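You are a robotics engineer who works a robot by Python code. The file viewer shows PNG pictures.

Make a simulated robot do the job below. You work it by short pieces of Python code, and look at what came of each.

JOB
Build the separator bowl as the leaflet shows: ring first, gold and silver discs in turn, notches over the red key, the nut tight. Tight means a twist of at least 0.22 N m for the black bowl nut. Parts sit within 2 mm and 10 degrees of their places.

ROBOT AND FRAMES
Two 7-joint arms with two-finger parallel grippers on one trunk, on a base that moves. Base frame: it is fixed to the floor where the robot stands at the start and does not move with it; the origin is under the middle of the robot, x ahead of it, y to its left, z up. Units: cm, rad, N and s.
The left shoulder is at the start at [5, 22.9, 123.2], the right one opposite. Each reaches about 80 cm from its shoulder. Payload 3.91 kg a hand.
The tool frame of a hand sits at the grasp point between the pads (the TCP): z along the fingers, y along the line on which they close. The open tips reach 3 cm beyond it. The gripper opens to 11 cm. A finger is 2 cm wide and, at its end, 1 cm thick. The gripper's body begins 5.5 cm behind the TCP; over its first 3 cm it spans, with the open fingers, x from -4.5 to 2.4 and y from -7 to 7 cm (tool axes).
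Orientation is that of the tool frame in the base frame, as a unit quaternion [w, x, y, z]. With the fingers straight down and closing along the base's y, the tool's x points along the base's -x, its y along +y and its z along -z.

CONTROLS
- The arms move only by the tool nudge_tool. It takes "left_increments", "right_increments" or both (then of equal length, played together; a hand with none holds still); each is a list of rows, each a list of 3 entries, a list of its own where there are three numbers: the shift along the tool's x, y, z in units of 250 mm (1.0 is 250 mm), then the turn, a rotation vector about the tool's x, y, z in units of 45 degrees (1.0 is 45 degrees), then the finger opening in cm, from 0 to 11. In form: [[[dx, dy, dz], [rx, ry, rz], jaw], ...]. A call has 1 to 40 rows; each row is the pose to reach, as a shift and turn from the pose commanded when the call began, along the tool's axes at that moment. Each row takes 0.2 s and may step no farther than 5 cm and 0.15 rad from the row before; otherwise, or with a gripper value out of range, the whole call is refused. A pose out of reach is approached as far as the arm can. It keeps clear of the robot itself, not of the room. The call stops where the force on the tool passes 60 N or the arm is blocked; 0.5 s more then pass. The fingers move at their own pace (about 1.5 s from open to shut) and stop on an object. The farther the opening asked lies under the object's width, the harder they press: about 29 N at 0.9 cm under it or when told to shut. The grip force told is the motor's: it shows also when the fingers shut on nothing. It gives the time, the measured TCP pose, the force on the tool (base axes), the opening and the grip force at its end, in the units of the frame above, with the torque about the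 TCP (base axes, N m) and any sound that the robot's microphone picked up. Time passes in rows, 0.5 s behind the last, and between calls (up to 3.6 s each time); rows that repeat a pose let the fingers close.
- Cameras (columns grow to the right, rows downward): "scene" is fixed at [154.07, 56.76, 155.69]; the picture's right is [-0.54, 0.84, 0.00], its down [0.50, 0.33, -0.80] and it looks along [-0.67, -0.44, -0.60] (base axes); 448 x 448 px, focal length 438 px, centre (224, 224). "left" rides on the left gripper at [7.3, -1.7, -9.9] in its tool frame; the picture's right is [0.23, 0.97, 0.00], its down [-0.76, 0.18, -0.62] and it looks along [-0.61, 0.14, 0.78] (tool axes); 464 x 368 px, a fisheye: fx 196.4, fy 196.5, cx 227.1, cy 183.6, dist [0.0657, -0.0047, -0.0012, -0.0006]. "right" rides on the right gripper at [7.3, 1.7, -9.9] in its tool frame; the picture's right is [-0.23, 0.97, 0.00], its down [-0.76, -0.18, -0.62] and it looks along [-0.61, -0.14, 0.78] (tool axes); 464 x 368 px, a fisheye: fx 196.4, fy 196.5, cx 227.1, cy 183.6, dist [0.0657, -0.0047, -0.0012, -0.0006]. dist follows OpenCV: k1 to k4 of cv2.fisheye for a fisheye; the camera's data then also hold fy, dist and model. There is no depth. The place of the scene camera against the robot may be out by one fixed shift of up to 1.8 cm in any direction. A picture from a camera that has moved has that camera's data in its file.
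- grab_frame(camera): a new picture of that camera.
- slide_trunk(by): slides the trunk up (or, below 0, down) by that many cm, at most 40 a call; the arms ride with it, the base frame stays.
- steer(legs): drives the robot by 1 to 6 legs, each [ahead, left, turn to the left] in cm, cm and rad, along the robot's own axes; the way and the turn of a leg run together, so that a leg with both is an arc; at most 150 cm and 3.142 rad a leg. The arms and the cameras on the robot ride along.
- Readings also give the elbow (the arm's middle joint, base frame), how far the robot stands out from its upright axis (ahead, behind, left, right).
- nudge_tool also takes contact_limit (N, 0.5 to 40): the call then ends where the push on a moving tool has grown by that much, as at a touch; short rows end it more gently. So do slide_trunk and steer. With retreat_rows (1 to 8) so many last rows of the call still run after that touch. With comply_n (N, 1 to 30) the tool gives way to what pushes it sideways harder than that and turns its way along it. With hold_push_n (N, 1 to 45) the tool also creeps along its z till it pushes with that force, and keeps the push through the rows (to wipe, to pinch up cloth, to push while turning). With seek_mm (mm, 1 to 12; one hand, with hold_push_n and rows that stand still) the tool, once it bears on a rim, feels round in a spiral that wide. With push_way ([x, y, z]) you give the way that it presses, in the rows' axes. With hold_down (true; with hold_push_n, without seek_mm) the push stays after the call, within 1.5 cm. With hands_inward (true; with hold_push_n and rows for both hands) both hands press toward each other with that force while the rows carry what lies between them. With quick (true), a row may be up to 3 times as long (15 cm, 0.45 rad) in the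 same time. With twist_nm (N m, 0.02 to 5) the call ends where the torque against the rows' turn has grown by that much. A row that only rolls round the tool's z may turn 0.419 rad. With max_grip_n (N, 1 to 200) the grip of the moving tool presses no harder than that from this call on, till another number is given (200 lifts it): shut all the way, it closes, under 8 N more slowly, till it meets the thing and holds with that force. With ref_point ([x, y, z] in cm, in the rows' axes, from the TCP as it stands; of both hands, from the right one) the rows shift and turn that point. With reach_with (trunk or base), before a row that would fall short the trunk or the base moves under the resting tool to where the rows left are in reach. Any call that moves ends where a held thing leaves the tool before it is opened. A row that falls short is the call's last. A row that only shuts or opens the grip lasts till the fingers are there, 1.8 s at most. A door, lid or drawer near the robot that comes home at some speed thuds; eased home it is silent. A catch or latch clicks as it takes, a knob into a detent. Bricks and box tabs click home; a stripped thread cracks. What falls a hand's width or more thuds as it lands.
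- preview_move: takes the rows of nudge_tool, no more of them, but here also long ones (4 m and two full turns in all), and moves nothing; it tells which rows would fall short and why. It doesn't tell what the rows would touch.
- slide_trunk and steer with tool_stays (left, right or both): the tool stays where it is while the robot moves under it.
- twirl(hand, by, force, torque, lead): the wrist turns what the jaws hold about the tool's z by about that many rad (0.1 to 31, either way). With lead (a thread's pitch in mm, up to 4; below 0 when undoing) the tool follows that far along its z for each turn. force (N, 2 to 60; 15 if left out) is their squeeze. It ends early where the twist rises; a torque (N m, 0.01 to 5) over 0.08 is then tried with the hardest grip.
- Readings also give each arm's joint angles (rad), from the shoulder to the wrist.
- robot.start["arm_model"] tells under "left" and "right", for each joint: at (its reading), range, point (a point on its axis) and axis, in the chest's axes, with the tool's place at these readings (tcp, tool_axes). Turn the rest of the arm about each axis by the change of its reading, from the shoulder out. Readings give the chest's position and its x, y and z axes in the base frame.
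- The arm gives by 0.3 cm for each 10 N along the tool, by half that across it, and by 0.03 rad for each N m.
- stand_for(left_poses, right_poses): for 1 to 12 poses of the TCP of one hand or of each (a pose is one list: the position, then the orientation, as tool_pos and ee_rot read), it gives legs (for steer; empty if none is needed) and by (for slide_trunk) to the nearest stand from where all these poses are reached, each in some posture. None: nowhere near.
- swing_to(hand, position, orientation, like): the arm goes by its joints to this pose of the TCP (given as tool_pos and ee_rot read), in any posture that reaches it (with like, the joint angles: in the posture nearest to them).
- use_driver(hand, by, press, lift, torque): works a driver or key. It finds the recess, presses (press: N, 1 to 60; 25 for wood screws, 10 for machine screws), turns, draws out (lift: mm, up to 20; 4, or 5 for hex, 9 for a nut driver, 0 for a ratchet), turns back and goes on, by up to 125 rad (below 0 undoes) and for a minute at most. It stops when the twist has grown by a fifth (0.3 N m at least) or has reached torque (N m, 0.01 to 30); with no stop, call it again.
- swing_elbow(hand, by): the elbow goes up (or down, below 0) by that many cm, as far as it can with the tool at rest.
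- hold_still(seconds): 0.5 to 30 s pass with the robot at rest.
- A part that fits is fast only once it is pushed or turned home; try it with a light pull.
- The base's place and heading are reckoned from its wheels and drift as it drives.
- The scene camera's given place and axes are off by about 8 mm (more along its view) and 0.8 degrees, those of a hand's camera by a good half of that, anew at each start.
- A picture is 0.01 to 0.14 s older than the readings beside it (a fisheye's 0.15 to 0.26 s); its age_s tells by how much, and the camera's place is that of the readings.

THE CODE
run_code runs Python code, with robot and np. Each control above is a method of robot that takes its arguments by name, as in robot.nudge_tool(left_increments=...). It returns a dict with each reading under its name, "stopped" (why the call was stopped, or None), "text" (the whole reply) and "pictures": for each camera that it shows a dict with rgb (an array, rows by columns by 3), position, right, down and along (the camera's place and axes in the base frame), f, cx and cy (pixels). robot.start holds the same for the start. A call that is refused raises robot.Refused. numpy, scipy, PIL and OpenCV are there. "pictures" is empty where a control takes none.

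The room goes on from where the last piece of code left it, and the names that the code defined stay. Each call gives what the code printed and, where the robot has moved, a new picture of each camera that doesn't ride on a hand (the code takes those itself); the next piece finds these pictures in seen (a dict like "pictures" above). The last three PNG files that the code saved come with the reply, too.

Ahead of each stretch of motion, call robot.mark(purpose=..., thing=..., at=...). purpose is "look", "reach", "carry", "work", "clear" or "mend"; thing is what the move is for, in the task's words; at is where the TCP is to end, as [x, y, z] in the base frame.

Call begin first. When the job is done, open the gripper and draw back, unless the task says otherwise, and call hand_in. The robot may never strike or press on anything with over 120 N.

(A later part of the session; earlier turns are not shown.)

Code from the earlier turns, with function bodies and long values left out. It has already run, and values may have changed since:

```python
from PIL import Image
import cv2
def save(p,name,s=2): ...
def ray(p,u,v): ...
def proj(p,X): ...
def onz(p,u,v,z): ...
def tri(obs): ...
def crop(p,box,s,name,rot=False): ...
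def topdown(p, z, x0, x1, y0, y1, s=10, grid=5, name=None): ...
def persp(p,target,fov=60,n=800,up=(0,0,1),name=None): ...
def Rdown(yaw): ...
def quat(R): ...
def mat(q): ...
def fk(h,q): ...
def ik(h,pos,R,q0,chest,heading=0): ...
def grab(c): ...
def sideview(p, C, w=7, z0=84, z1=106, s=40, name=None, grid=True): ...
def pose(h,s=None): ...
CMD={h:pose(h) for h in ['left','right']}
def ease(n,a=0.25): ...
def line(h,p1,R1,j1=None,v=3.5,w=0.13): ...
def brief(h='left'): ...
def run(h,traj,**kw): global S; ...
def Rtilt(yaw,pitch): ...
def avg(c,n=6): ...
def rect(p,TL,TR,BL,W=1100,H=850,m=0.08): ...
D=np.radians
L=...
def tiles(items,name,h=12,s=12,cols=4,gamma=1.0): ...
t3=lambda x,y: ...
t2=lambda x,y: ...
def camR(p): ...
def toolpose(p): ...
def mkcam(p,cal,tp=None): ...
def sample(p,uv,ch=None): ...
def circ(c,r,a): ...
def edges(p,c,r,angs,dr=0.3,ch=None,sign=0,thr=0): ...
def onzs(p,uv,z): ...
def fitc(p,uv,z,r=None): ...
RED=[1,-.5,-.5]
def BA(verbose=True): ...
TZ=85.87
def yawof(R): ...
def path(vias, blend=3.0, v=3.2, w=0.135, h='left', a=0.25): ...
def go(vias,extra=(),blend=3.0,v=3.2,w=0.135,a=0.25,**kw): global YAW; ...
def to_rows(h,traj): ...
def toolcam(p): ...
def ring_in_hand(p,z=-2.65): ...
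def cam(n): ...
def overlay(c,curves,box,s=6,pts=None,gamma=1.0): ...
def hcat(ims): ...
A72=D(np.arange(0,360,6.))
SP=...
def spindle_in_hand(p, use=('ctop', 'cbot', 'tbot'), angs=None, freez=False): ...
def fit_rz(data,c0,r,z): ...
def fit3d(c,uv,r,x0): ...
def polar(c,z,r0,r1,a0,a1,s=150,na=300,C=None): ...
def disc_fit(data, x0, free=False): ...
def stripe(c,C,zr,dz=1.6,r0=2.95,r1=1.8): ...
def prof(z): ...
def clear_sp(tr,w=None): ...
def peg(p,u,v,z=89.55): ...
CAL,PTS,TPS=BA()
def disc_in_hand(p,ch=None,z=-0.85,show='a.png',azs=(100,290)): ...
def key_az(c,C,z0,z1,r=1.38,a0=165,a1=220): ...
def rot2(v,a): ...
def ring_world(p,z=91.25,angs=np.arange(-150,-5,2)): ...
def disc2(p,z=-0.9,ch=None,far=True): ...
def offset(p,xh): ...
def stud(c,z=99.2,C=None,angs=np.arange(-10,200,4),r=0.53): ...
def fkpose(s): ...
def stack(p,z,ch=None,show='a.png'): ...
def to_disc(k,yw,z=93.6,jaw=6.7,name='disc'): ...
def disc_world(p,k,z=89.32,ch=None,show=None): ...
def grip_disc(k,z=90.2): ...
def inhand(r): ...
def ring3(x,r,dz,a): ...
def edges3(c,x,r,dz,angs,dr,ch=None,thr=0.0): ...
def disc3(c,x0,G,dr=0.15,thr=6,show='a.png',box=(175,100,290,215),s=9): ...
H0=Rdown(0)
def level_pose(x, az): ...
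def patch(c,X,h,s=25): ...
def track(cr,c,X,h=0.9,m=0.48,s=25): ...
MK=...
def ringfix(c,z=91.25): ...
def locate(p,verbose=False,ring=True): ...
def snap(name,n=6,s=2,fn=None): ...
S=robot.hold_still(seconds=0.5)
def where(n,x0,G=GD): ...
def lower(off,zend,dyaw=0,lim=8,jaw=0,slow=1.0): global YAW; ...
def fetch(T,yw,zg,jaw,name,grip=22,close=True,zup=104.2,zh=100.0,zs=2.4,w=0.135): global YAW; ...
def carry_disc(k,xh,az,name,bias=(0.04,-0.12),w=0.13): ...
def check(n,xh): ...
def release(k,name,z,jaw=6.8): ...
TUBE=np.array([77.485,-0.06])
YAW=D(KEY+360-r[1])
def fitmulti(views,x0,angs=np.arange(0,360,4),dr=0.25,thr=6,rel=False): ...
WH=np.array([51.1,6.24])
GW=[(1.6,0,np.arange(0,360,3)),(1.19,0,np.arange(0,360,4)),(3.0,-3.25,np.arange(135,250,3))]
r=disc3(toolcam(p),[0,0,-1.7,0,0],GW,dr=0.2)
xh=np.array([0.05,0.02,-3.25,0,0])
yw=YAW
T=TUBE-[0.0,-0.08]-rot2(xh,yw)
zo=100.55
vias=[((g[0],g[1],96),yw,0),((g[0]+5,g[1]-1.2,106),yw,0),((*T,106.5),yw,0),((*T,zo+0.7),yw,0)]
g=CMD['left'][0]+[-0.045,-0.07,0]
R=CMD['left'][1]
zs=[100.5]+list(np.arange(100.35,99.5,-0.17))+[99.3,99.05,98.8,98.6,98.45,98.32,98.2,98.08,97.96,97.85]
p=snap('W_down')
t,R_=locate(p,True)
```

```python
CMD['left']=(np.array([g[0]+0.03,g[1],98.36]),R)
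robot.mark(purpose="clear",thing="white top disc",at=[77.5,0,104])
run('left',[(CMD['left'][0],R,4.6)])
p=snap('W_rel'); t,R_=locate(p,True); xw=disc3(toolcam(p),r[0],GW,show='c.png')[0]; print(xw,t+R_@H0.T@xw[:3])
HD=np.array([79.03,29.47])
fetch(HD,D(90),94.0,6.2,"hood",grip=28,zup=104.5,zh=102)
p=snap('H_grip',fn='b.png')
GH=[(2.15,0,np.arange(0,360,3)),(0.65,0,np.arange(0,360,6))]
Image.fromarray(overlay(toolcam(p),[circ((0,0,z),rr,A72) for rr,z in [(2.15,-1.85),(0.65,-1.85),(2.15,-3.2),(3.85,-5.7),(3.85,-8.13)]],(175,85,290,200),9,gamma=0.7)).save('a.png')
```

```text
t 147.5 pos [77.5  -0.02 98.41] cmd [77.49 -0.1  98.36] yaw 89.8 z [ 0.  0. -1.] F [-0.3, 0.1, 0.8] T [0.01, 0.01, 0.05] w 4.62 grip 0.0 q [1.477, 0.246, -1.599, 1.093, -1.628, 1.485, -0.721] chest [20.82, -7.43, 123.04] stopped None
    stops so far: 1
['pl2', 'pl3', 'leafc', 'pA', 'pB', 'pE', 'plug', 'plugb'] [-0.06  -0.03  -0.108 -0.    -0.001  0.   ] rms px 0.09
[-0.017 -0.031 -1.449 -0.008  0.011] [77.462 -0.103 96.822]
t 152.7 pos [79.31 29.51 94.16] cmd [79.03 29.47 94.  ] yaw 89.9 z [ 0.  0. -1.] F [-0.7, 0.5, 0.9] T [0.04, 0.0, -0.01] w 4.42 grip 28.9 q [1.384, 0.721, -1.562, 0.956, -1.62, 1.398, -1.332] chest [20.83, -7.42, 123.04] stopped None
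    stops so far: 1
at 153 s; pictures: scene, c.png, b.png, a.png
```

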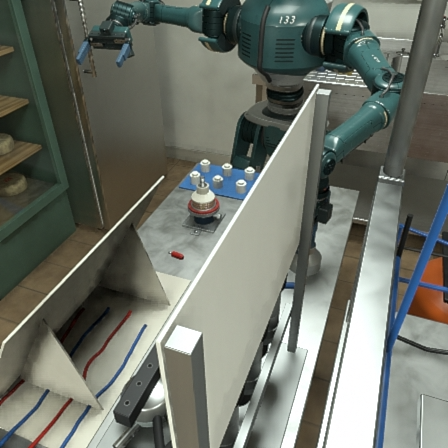

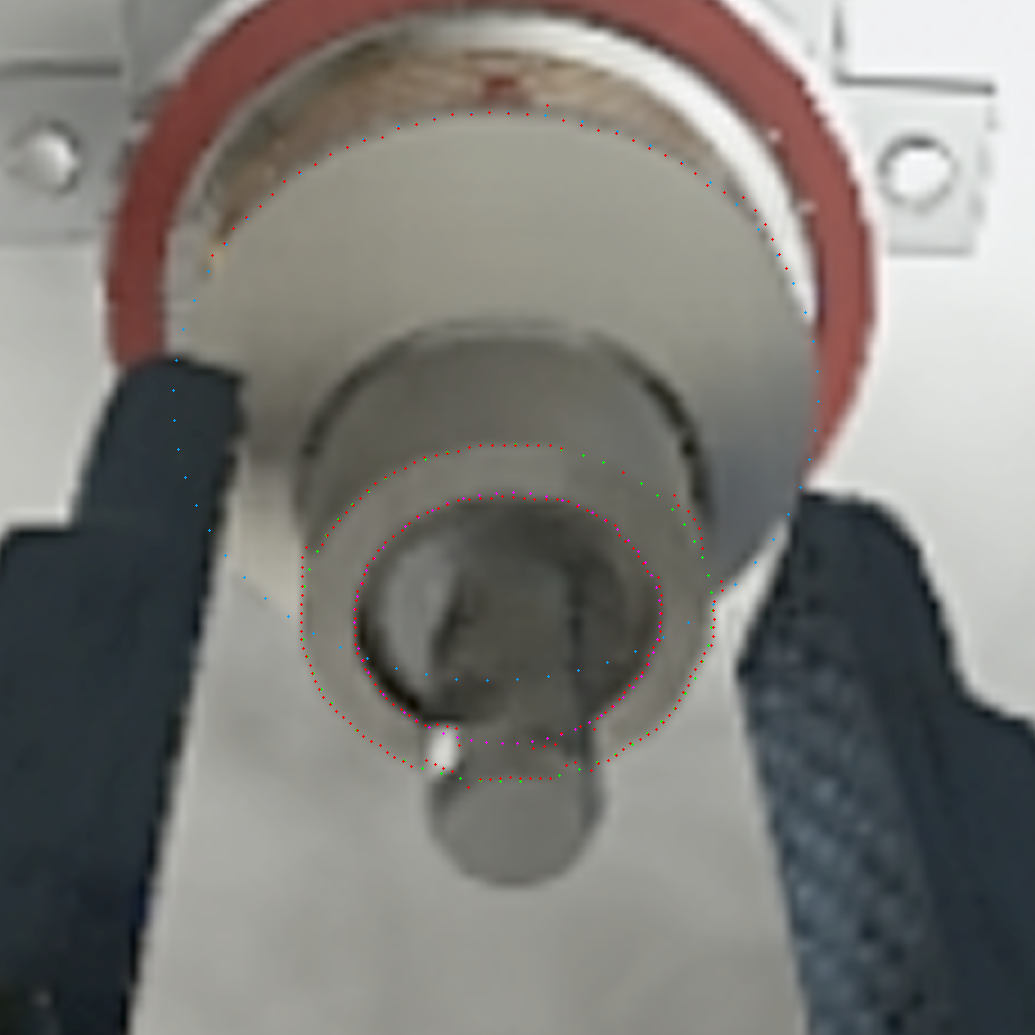

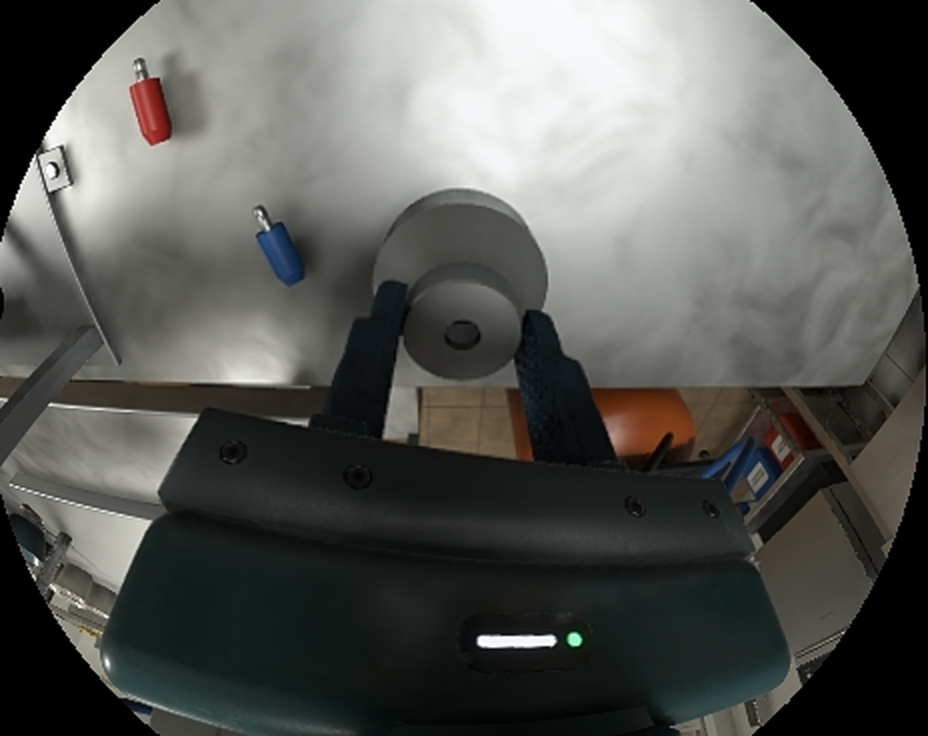

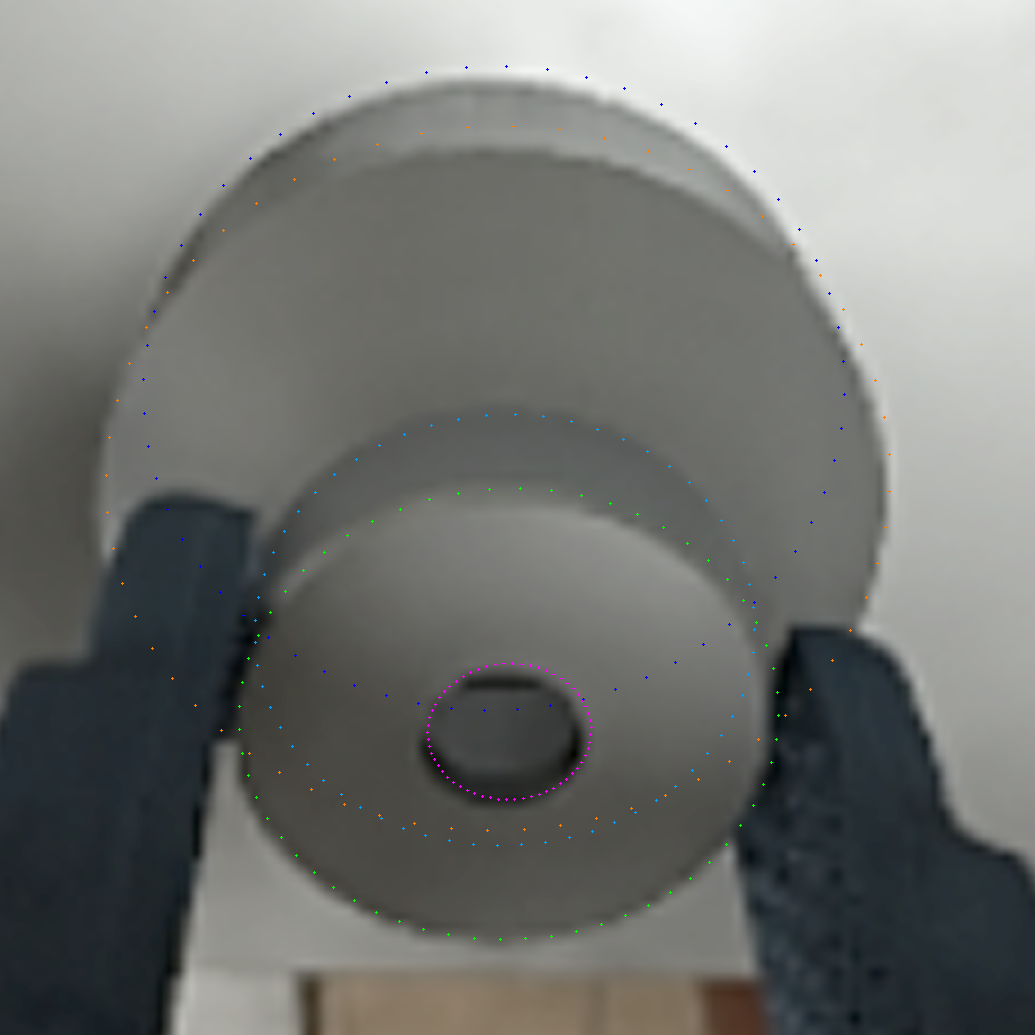

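```python
Image.fromarray(sideview(avg('scene',8),(77.5,0.5),5,86,101,60)).save('c.png')
p=L['H_grip']; c=toolcam(p); tz=toolpose(p)[0][2]; print(toolpose(p)[0])
def hole(p,z,r0=0.66,x0=(0.1,0)):
    c=toolcam(p); x=np.array(x0)
    for it in range(3):
        uv=edges(c,(x[0],x[1],z),r0,np.arange(0,360,6),0.15,None,1); x,e=fitc(c,uv,z)
    return x,round(e,3)
for z in [-1.85,-1.95,-2.05]: print(z,hole(p,z))
uv=edges(c,(0.1,0,TZ-tz),3.8,np.arange(140,250,3),0.3,None,1); print('bottom',fitc(c,uv,TZ-tz),fitc(c,uv,TZ-tz,3.82))
x,e=hole(p,-1.97); xh=np.array([x[0],x[1],-1.97]); yw=YAW
T=TUBE-[0.03,-0.04]-rot2(xh,yw); g=CMD['left'][0]; zo=101.8
robot.mark(purpose="carry",thing="hood",at=[round(T[0],2),round(T[1],2),99.5])
vias=[((g[0]-0.2,g[1]-4,109.3),yw,0),((*T,109.8),yw,0),((*T,zo+1.0),yw,0)]
print(min(p[2]-8.25 for p,R,j in path(vias,[11,3],v=0.3) if 2.0<np.linalg.norm(p[:2]-SP)<5.5))
go(vias,extra=[(np.r_[T,zo+e],Rdown(yw),0) for e in (0.45,0.12,0.01,0)],blend=[11,3],v=2.6,a=0.3)
p=snap('H_over'); t,R=locate(p,True,ring=False); TPS['H_over']=(t,R); print(t,t+R@H0.T@xh,'off',TUBE-(t+R@H0.T@xh)[:2],hole(p,-1.97))
Image.fromarray(overlay(cam('H_over'),[circ((*TUBE,z),rr,A72) for rr,z in [(0.48,99.2),(4.02,91.25)]],(175,85,290,200),9,gamma=0.7)).save('a.png')
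```

```text
[79.298 29.499 94.145]
-1.85 (array([ 0.096, -0.035,  0.653]), 0.008)
-1.95 (array([ 0.161, -0.017,  0.658]), 0.008)
-2.05 (array([0.226, 0.002, 0.663]), 0.009)
bottom (array([ 0.19 , -0.018,  3.863]), 0.007288923317235962) (array([ 0.142, -0.028,  3.82 ]), 0.009600216767872816)
101.44056353959515
t 158.0 pos [ 77.54  -0.18 101.97] cmd [ 77.44  -0.19 101.8 ] yaw 89.9 z [ 0.  0. -1.] F [0.0, -0.8, -0.4] T [0.0, 0.0, 0.0] w 4.42 grip 28.9 q [1.532, 0.25, -1.576, 1.11, -1.599, 1.543, -0.709] chest [20.84, -7.43, 123.03] stopped None
    stops so far: 1
['pl2', 'pl3', 'leafc', 'pB', 'plug', 'plugb'] [-0.183 -0.043 -0.026 -0.    -0.     0.001] rms px 0.06
[ 77.372  -0.213 101.895] [77.385 -0.042 99.925] off [ 0.1   -0.018] (array([ 0.172, -0.013,  0.654]), 0.006)
at 158 s; pictures: scene, c.png, a.png
```

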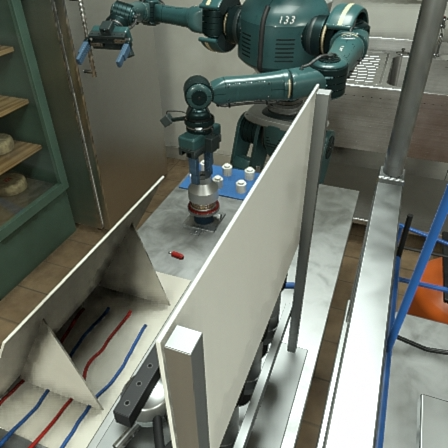

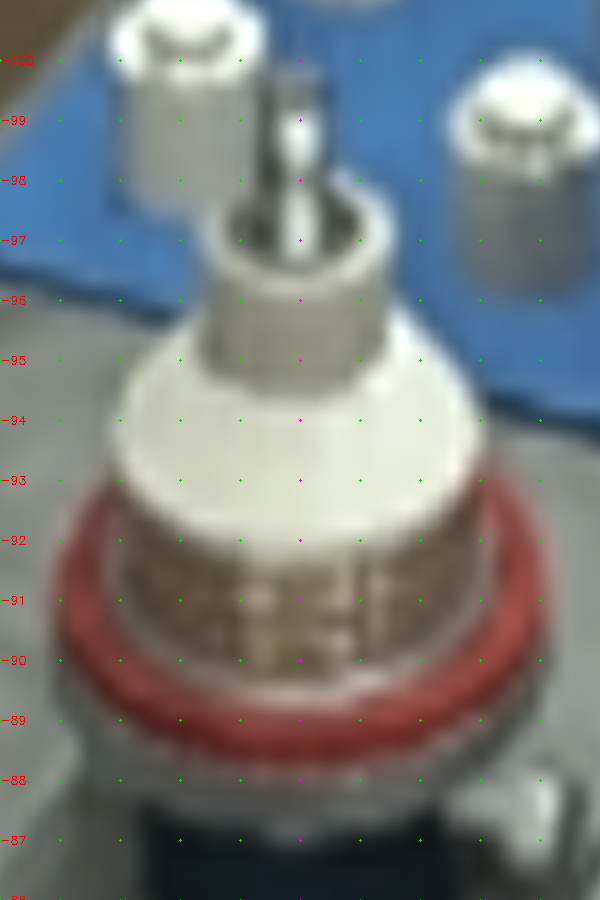

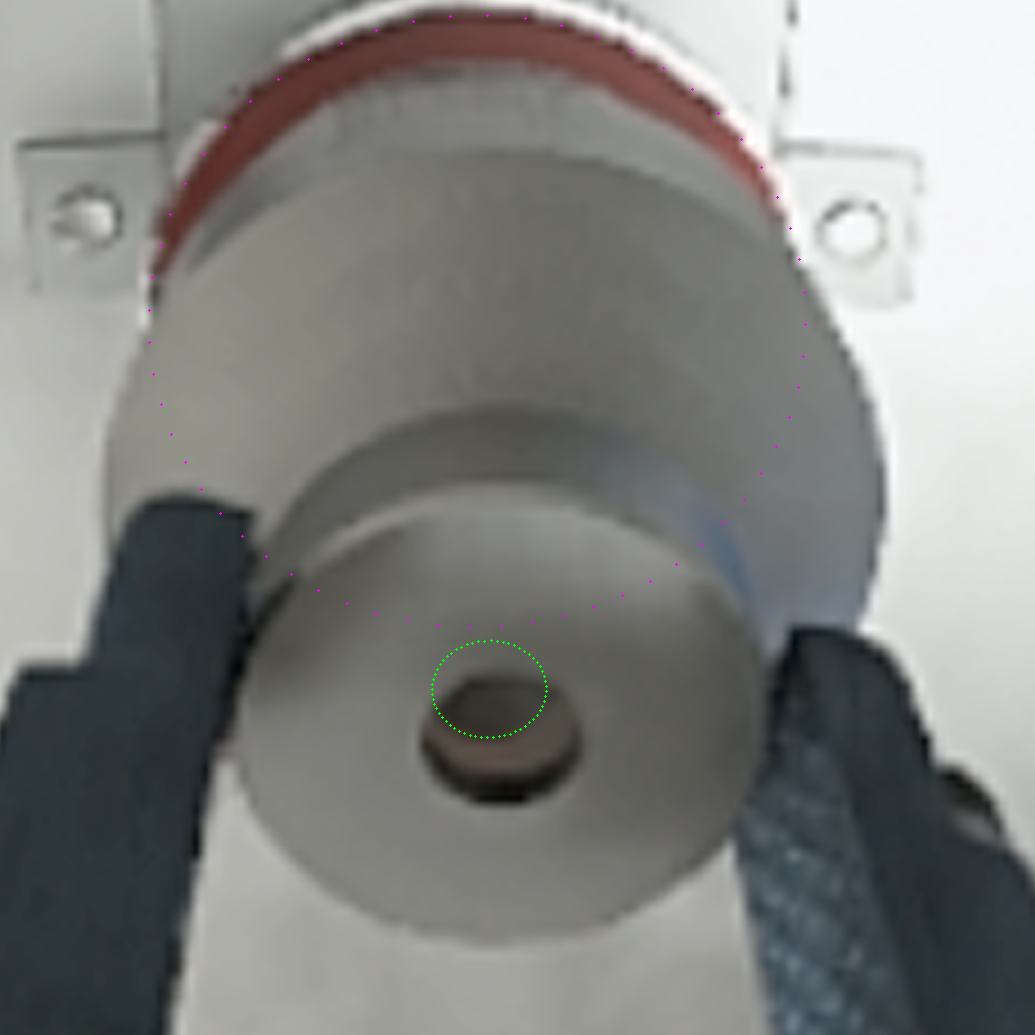

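```python
g=CMD['left'][0]+[0.06,-0.01,0]; R=CMD['left'][1]
zs=[101.75]+list(np.arange(101.6,100.8,-0.17))+[100.7,100.45,100.2,99.95,99.75,99.6,99.47,99.35,99.23,99.11,99.0,98.9]
run('left',[(np.array([g[0],g[1],z]),R,0) for z in zs],contact_limit=10)
p=snap('H_down'); t,R_=locate(p,True,ring=False); TPS['H_down']=(t,R_); print(t,t+R_@H0.T@xh)
Image.fromarray(overlay(cam('H_down'),[circ((*TUBE,z),rr,A72) for rr,z in [(0.48,99.2),(4.02,91.25)]],(175,85,290,200),9,gamma=0.7)).save('a.png')
Image.fromarray(sideview(avg('scene',8),(77.5,0.5),5,86,101,60)).save('c.png')
```

```text
t 162.1 pos [77.57 -0.32 99.69] cmd [77.57 -0.32 99.69] yaw 89.9 z [ 0.  0. -1.] F [0.5, 0.4, 0.5] T [-0.01, 0.03, 0.01] w 4.42 grip 28.5 q [1.497, 0.243, -1.59, 1.096, -1.618, 1.506, -0.716] chest [20.82, -7.43, 123.02] stopped stopped in row 18 (left hand): the force on the tool changed by as much as was asked; the commanded pose now lies on the row's line, as far along as the tool got
    stops so far: 1 | stopped in row 18 (left hand): the force on the tool changed by as much as was asked; the commanded pose now lies on the row's line, as far along as the tool got
['pl2', 'pl3', 'leafc', 'pB', 'pD', 'pE', 'plug', 'plugb'] [-0.114  0.024 -0.01   0.001 -0.001  0.001] rms px 0.09
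[77.45  -0.297 99.55 ] [77.464 -0.122 97.58 ]
at 162 s; pictures: scene, a.png, c.png
```

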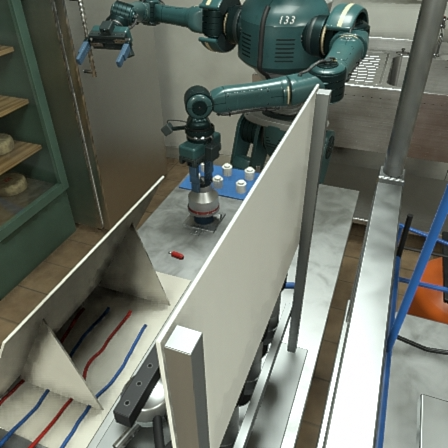

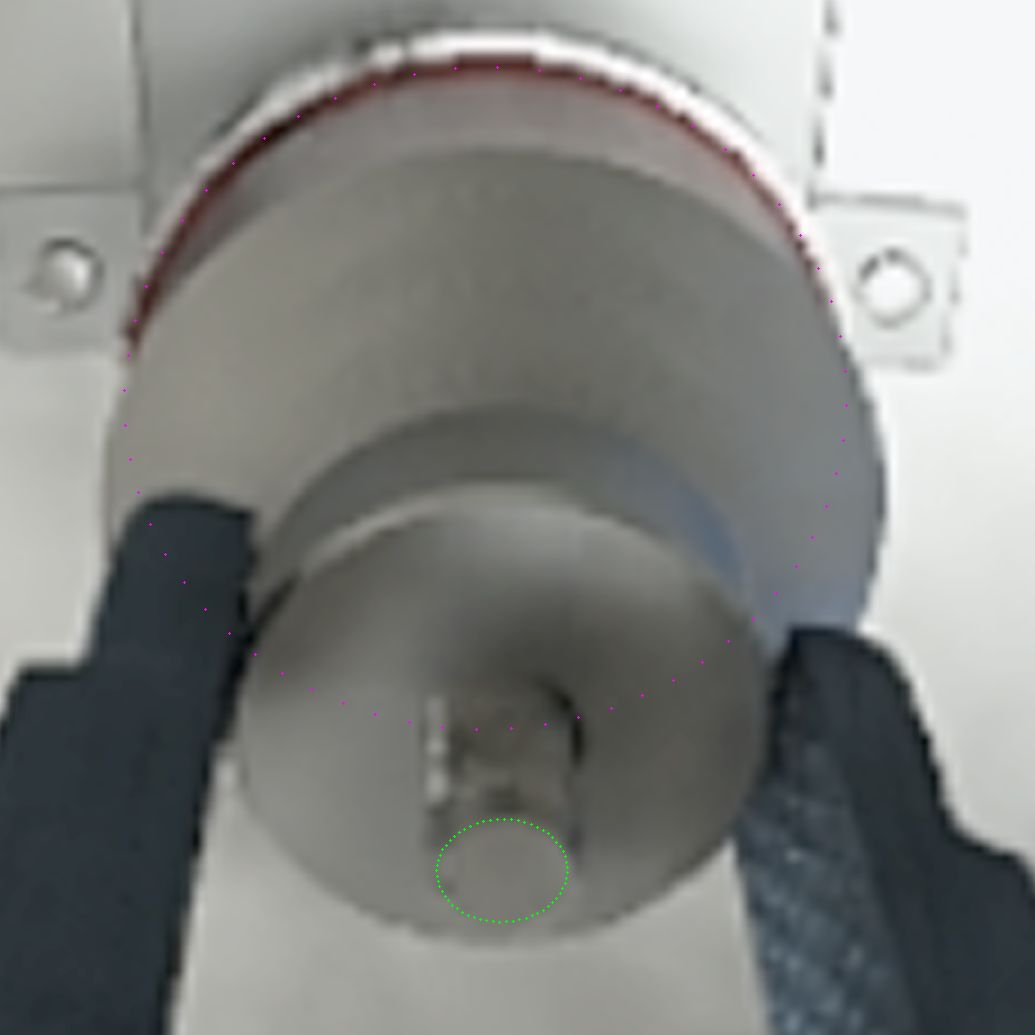

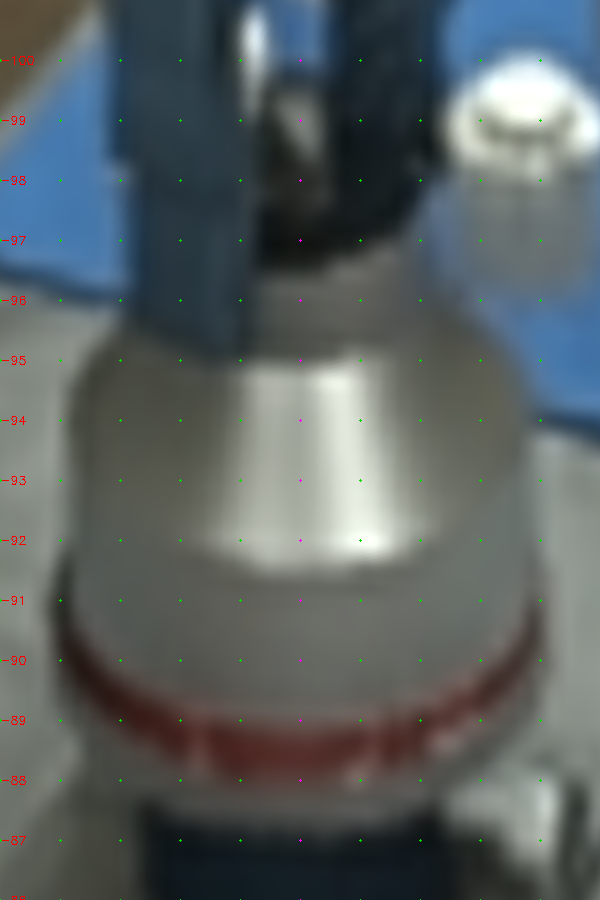

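```python
ims=[]
for v in ['sp_low','ring_rel','F_rel','E_rel','B_rel','C_rel','D_lev3']:
    im=sideview(cam(v),TUBE,0.9,95.5,100.2,110,grid=False).astype(float); lo,hi=np.percentile(im[:,40:160],[1,97]); im=np.ascontiguousarray(np.clip((im-lo)/(hi-lo)*255,0,255).astype(np.uint8))
    for z in np.arange(95.6,100.2,0.2): y=int((100.2-z)*110); cv2.line(im,(0,y),(14 if abs(z-round(z))<.01 else 6,y),(255,0,0),1)
    ims.append(im)
Image.fromarray(hcat(ims)).save('a.png')
N=PTS['nut']; ims=[]
for v in ['E_grip','ring2_touch','W_grip','ring_hover']:
    im=topdown(cam(v),87.3,N[0]-2.5,N[0]+2.5,N[1]-2.5,N[1]+2.5,65,1); ims.append((255*(im/255.)**0.55).astype(np.uint8))
    c=cam(v); x=N[:2]
    for it in range(3): x,e=fitc(c,edges(c,(x[0],x[1],87.3),0.6,np.arange(0,360,8),0.25,None,1),87.3)
    az=np.degrees(np.arctan2(*(c['position'][:2]-x[:2])[::-1]))
    X=onzs(c,edges(c,(x[0],x[1],87.3),1.85,az+np.arange(100,260,1.5),0.2,None,1),87.3)[:,:2]-x[:2]; a=np.arctan2(X[:,1],X[:,0]); rr=np.hypot(*X.T)
    res=[]
    for n in (10,12,14,16,18):
        A=np.c_[np.ones_like(a),np.cos(a),np.sin(a),np.cos(n*a),np.sin(n*a)]; s=np.linalg.lstsq(A,rr,rcond=None)[0]; res.append((n,round(np.hypot(*s[3:]),3),round(np.degrees(np.arctan2(s[4],s[3]))/n,1)))
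    print(v,x,np.mean(rr).round(2),[tuple(map(float,q)) for q in res])
Image.fromarray(hcat(ims)).save('b.png')
```

```text
E_grip [66.792  9.603  0.612] 1.85 [(10.0, 0.004, 8.1), (12.0, 0.018, -8.2), (14.0, 0.008, 4.2), (16.0, 0.004, 1.7), (18.0, 0.003, -6.4)]
ring2_touch [66.659  9.55   0.622] 1.81 [(10.0, 0.029, 6.3), (12.0, 0.02, -0.0), (14.0, 0.029, 5.4), (16.0, 0.022, 5.7), (18.0, 0.021, -8.0)]
W_grip [66.892  9.571  0.612] 1.85 [(10.0, 0.01, 1.9), (12.0, 0.026, -7.7), (14.0, 0.008, 1.5), (16.0, 0.012, -3.7), (18.0, 0.01, 6.5)]
ring_hover [66.816  9.582  0.621] 1.86 [(10.0, 0.006, -6.1), (12.0, 0.03, -8.5), (14.0, 0.006, -11.1), (16.0, 0.009, 4.5), (18.0, 0.002, -3.4)]
at 162 s; pictures: a.png, b.png
```

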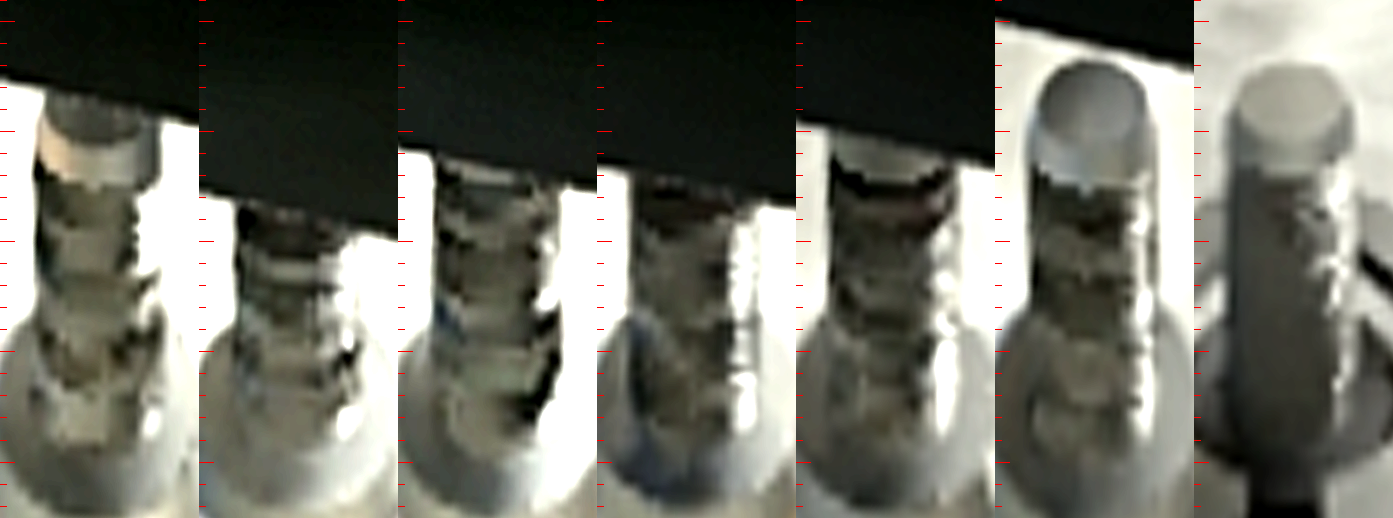

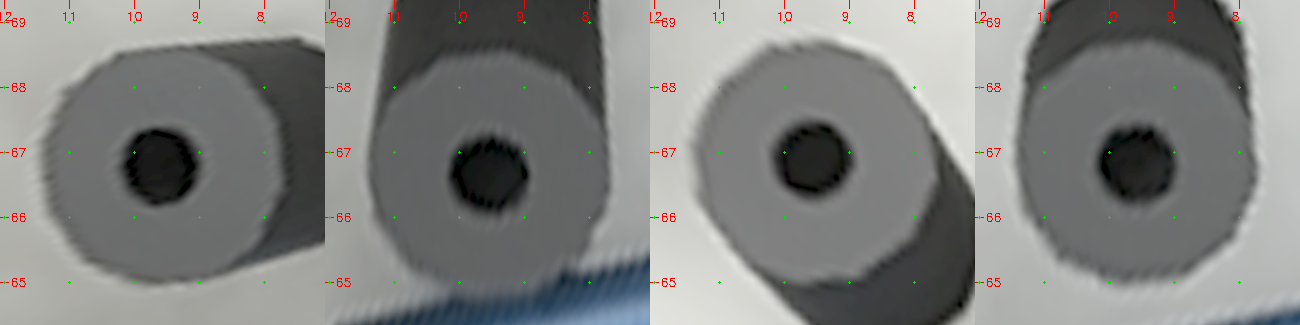

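```python
CMD['left']=(np.array([g[0]+0.06,g[1]-0.02,99.58]),R)
robot.mark(purpose="clear",thing="hood",at=[77.5,0,104])
run('left',[(CMD['left'][0],R,5.6)])
p=snap('H_rel'); TPS['H_rel']=locate(p,True,ring=False)
NT=np.array([66.83,9.58])
fetch(NT,D(186.8),89.2,5.2,"nut",close=False,zup=104.5,zh=101.5,w=0.14)
p=snap('N_open',fn='b.png'); tz=toolpose(p)[0][2]; print(toolpose(p)[0],hole(p,87.3-tz,0.61,(0,0)))
Image.fromarray(overlay(toolcam(p),[circ((0,0,z),rr,A72) for rr,z in [(1.85,87.3-tz),(0.61,87.3-tz),(1.85,TZ-tz)]],(175,100,290,200),9,gamma=0.6)).save('a.png')
```

```text
t 162.6 pos [77.42 -0.25 99.69] cmd [77.56 -0.22 99.58] yaw 89.9 z [ 0.  0. -1.] F [-0.2, 0.3, -0.1] T [0.0, 0.0, 0.03] w 5.65 grip 0.1 q [1.497, 0.244, -1.59, 1.101, -1.618, 1.506, -0.712] chest [20.82, -7.42, 123.02] stopped None
    stops so far: 1
['boltF', 'pl2', 'pl3', 'leafc', 'pA', 'pB', 'pE', 'plug', 'plugb'] [-0.048 -0.085 -0.091 -0.    -0.    -0.   ] rms px 0.09
t 167.3 pos [66.87  9.53 89.18] cmd [66.83  9.58 89.2 ] yaw -173.2 z [-0.004  0.004 -1.   ] F [0.1, 0.2, 1.6] T [0.02, -0.01, -0.02] w 5.35 grip 0.1 q [1.306, 0.674, -1.681, 1.665, -1.808, 1.325, 1.15] chest [20.81, -7.31, 123.01] stopped None
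    stops so far: 1
[66.849  9.525 89.097] (array([0.084, 0.007, 0.615]), 0.01)
at 167 s; pictures: scene, b.png, a.png
```

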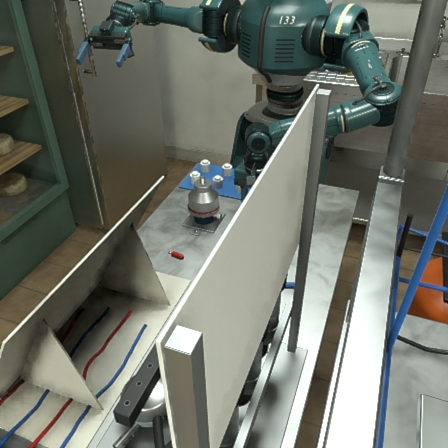

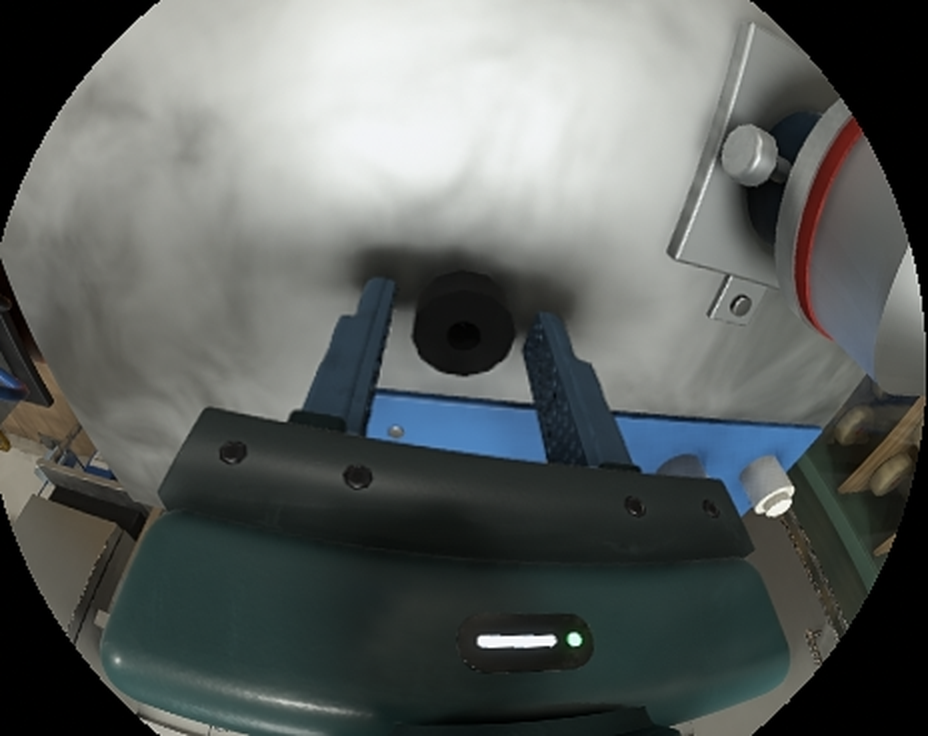

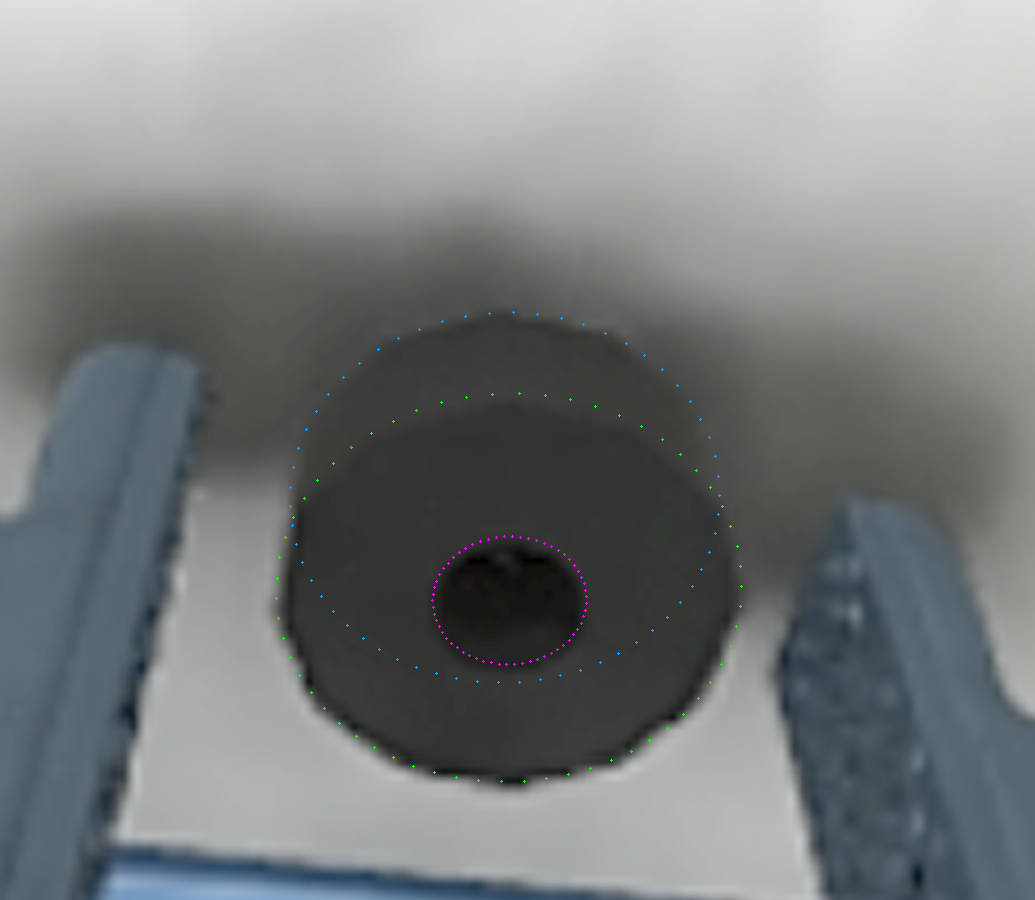

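```python
Image.fromarray(sideview(cam('N_open'),SP,5,84,98,60)).save('c.png')
g=CMD['left'][0]+np.r_[rot2([0.06,0],YAW),0.04]; R=CMD['left'][1]
run('left',[(g,R,4.6),(g,R,0),(g,R,0)],max_grip_n=28)
p=snap('N_grip'); tz=toolpose(p)[0][2]; print(toolpose(p)[0],[hole(p,z,0.61,(0,0)) for z in (87.3-tz,-1.8,-1.9)])
x,e=hole(p,-1.85,0.61,(0,0)); xh=np.array([x[0],x[1],-1.85]); yw=D(276.8)
T=np.array([77.52,-0.02])-rot2(xh,yw); zo=103.1
robot.mark(purpose="carry",thing="nut",at=[round(T[0],2),round(T[1],2),102.3])
vias=[((g[0]+0.8,g[1]-0.8,104.5),YAW+D(45),0),((*T,105.6),yw,0),((*T,zo+0.5),yw,0)]
print(min(p[2]-3.3 for p,R,j in path(vias,[8,1.8],v=0.3,w=0.02) if 0.8<np.linalg.norm(p[:2]-SP)<8))
go(vias,extra=[(np.r_[T,zo+e],Rdown(yw),0) for e in (0.15,0.02,0)],blend=[8,1.8],v=2.6,w=0.14,a=0.25)
p=snap('N_over',fn='b.png'); t,R=locate(p,True,ring=False); TPS['N_over']=(t,R); print(t,t+R@H0.T@xh,'off',TUBE-(t+R@H0.T@xh)[:2],hole(p,-1.85,0.61,(0,0)))
Image.fromarray(overlay(cam('N_over'),[circ((*TUBE,z),rr,A72) for rr,z in [(0.48,99.2),(4.02,91.25),(0.66,97.53),(2.22,97.45),(3.85,93.8)]],(175,75,290,200),9,gamma=0.7)).save('a.png')
```

```text
t 168.5 pos [66.88  9.58 89.26] cmd [66.77  9.57 89.24] yaw -173.2 z [-0.004  0.004 -1.   ] F [0.2, -0.4, 0.0] T [-0.03, -0.03, 0.01] w 3.58 grip 28.7 q [1.307, 0.679, -1.679, 1.672, -1.808, 1.328, 1.152] chest [20.81, -7.32, 123.01] stopped None
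    stops so far: 1
[66.798  9.612 89.222] [(array([0.12 , 0.009, 0.626]), 0.01), (array([ 0.042, -0.014,  0.618]), 0.011), (array([0.106, 0.005, 0.624]), 0.011)]
101.56678313741077
t 172.2 pos [ 77.46  -0.   103.16] cmd [ 77.52   0.05 103.1 ] yaw -83.7 z [-0.     0.003 -1.   ] F [-1.2, 0.1, 0.5] T [0.01, 0.0, 0.02] w 3.58 grip 28.9 q [1.513, 0.255, -1.496, 1.115, -1.648, 1.602, 2.539] chest [20.81, -7.31, 123.01] stopped None
    stops so far: 1
['leafc'] [ 0.019  0.309  0.04   0.001 -0.     0.001] rms px 0.04
[ 77.464   0.384 103.079] [ 77.468   0.317 101.229] off [ 0.017 -0.377] (array([0.087, 0.017, 0.604]), 0.024)
at 172 s; pictures: scene, c.png, b.png, a.png
```

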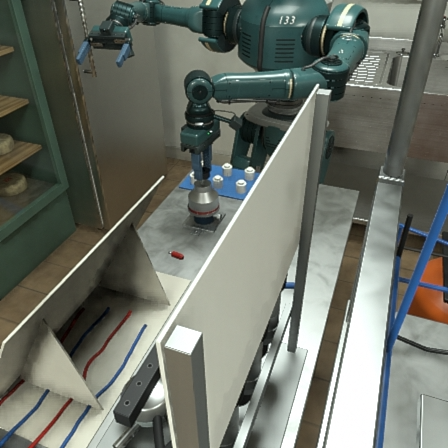

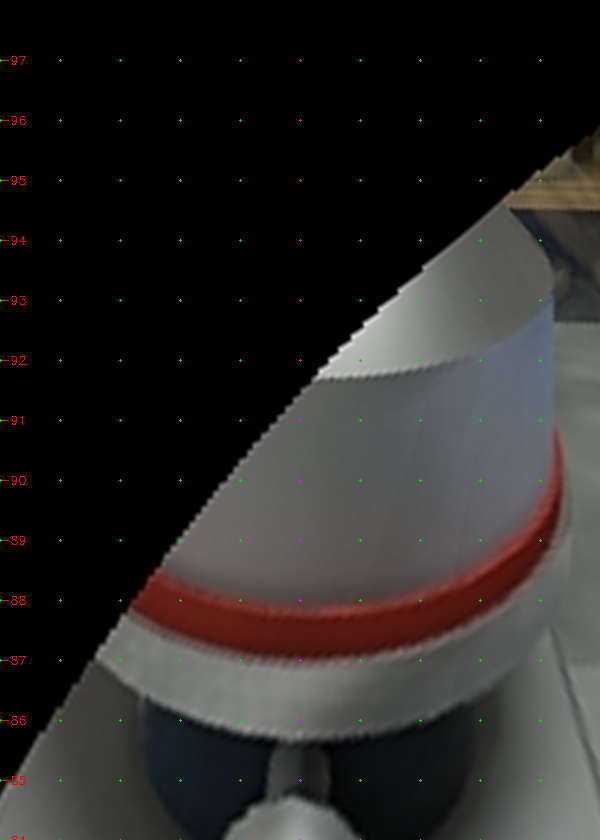

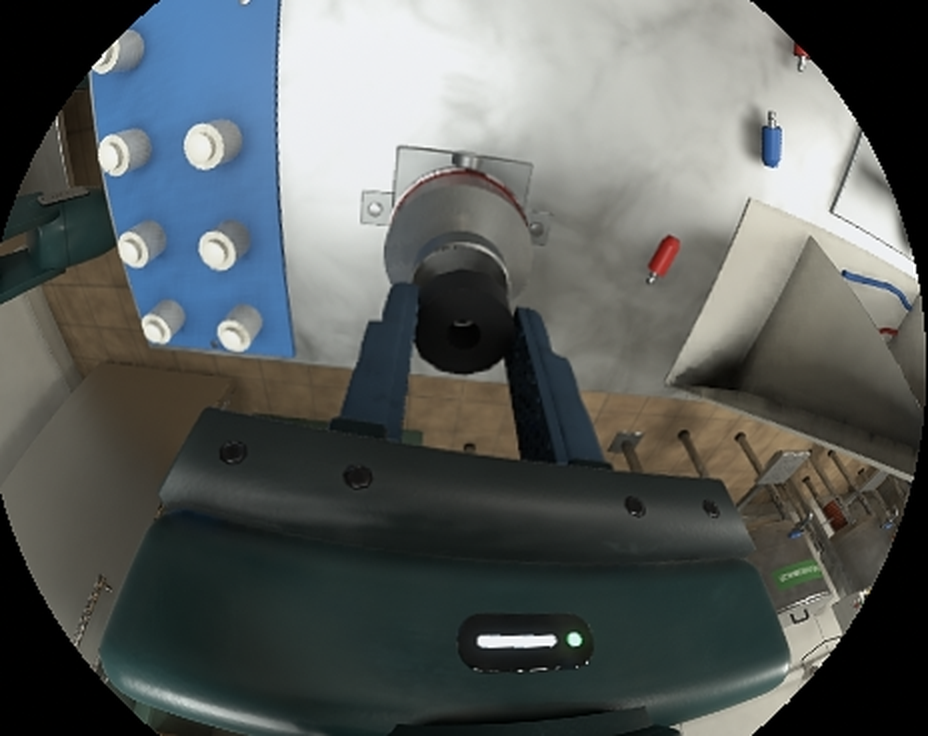

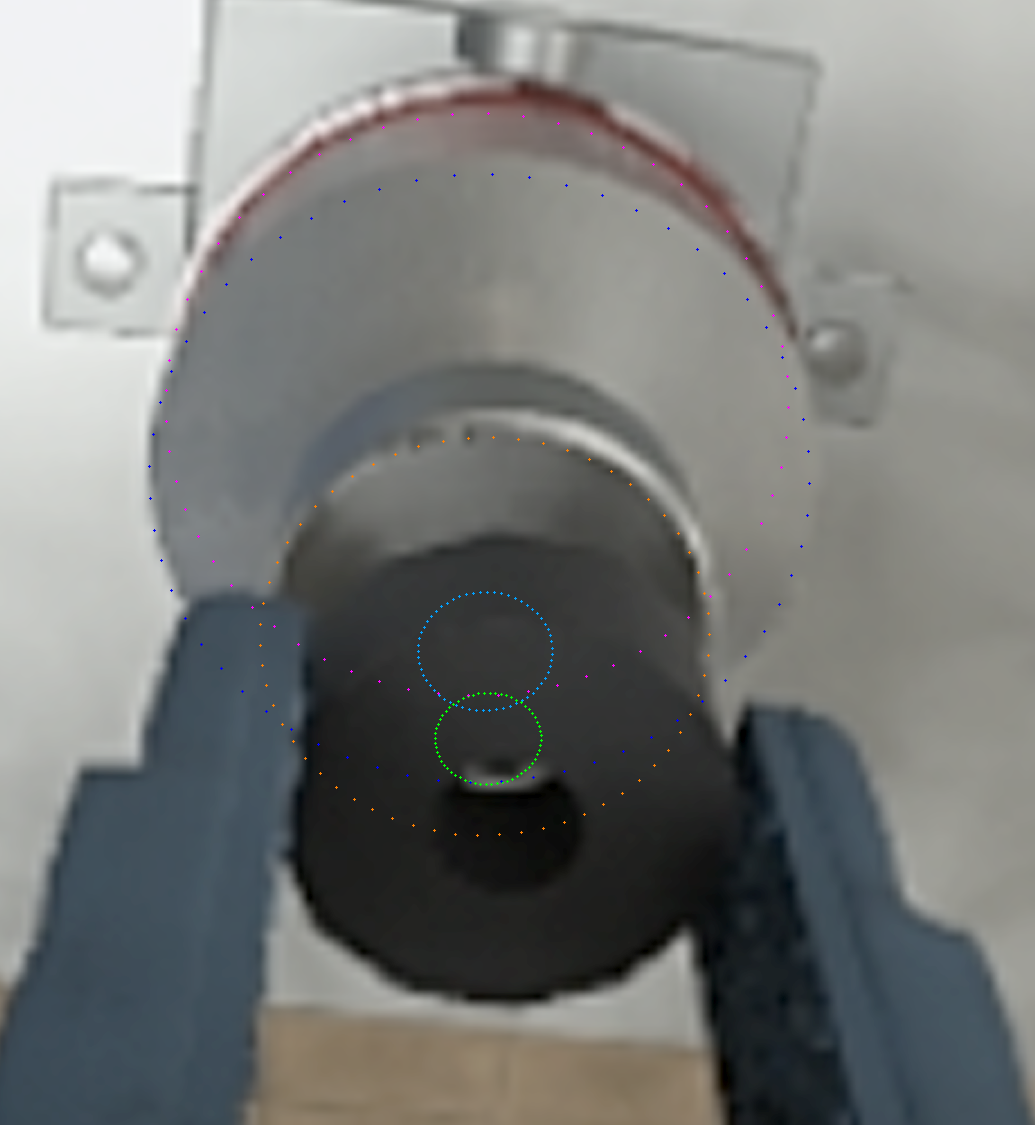

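```python
TPS.pop('N_over'); p=L['N_over']; c=mkcam(p,CAL); cH=cam('H_rel')
def pegc(c,X,r=0.94,z=89.55):
    x=np.array(X[:2]); az=np.degrees(np.arctan2(*(c['position'][:2]-x)[::-1]))
    for it in range(3):
        uv=edges(c,(x[0],x[1],89.0),1.42,az+np.arange(100,260,4),0.3,[1,0,-.5],-1); x,e=fitc(c,uv,89.0,1.42)
    return x,e
for k in 'ABCDEF':
    print(k,PTS['p'+k][:2],pegc(cH,PTS['p'+k])[0][:2],pegc(c,PTS['p'+k])[0][:2])
print('boltN',MK['boltN'][0],onz(c,175+110/9,75+263/9,86.2)); print('boltF',MK['boltF'][0],onz(c,175+835/9,75+353/9,86.2))
for nm,cc,a0 in [('H_rel',cH,-74),('N_over',c,113)]:
    for lab,r_,z_,ch,sg,span in [('ring',4.03,91.1,RED,-1,60),('shoulder',3.85,93.8,None,0,85),('neck foot',2.27,96.15,None,1,65),('neck top',2.25,97.4,None,0,80)]:
        x=np.array([77.5,-0.05])
        for it in range(3): x,e=fitc(cc,edges(cc,(x[0],x[1],z_),r_,a0+np.arange(-span,span,2),0.25,ch,sg,thr=0.3),z_,r_)
        print(nm,lab,x,round(e,3))
t,R=toolpose(p); print('tool',t,'fk',fkpose(S)[0],'nut',t+R@H0.T@xh)
Image.fromarray(overlay(c,[circ((77.52,0,z),rr,A72) for rr,z in [(0.48,99.2),(4.02,91.25),(0.66,97.53),(2.25,97.4),(3.85,93.8)]],(175,75,290,200),9,gamma=0.6)).save('a.png')
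Image.fromarray(sideview(avg('scene',8),(77.5,0.5),4,94,104,80)).save('c.png')
```

```text
A [52.76  -0.838] [52.455 -0.797] [52.671 -0.917]
B [54.259 -7.96 ] [54.109 -7.963] [54.181 -8.039]
C [ 55.811 -15.09 ] [ 55.66  -15.122] [ 55.687 -15.172]
D [60.287  0.807] [60.212  0.867] [60.262  0.732]
E [61.849 -6.312] [61.806 -6.302] [61.81  -6.364]
F [ 63.38  -13.415] [ 63.343 -13.42 ] [ 63.332 -13.5  ]
boltN [71.959 -1.37  86.2  ] [71.953 -1.41  86.2  ]
boltF [83.106  1.115 86.2  ] [83.005  0.968 86.2  ]
H_rel ring [77.52  -0.135  4.03 ] 0.016
H_rel shoulder [77.469 -0.089  3.85 ] 0.025
H_rel neck foot [77.445 -0.153  2.27 ] 0.01
H_rel neck top [77.365  0.064  2.25 ] 0.025
N_over ring [77.438 -0.071  4.03 ] 0.016
N_over shoulder [77.402 -0.125  3.85 ] 0.025
N_over neck foot [77.414 -0.118  2.27 ] 0.009
N_over neck top [77.484 -0.314  2.25 ] 0.054
tool [ 77.444   0.075 103.039] fk [ 77.407   0.164 103.132] nut [ 77.448   0.007 101.189]
at 172 s; pictures: a.png, c.png
```

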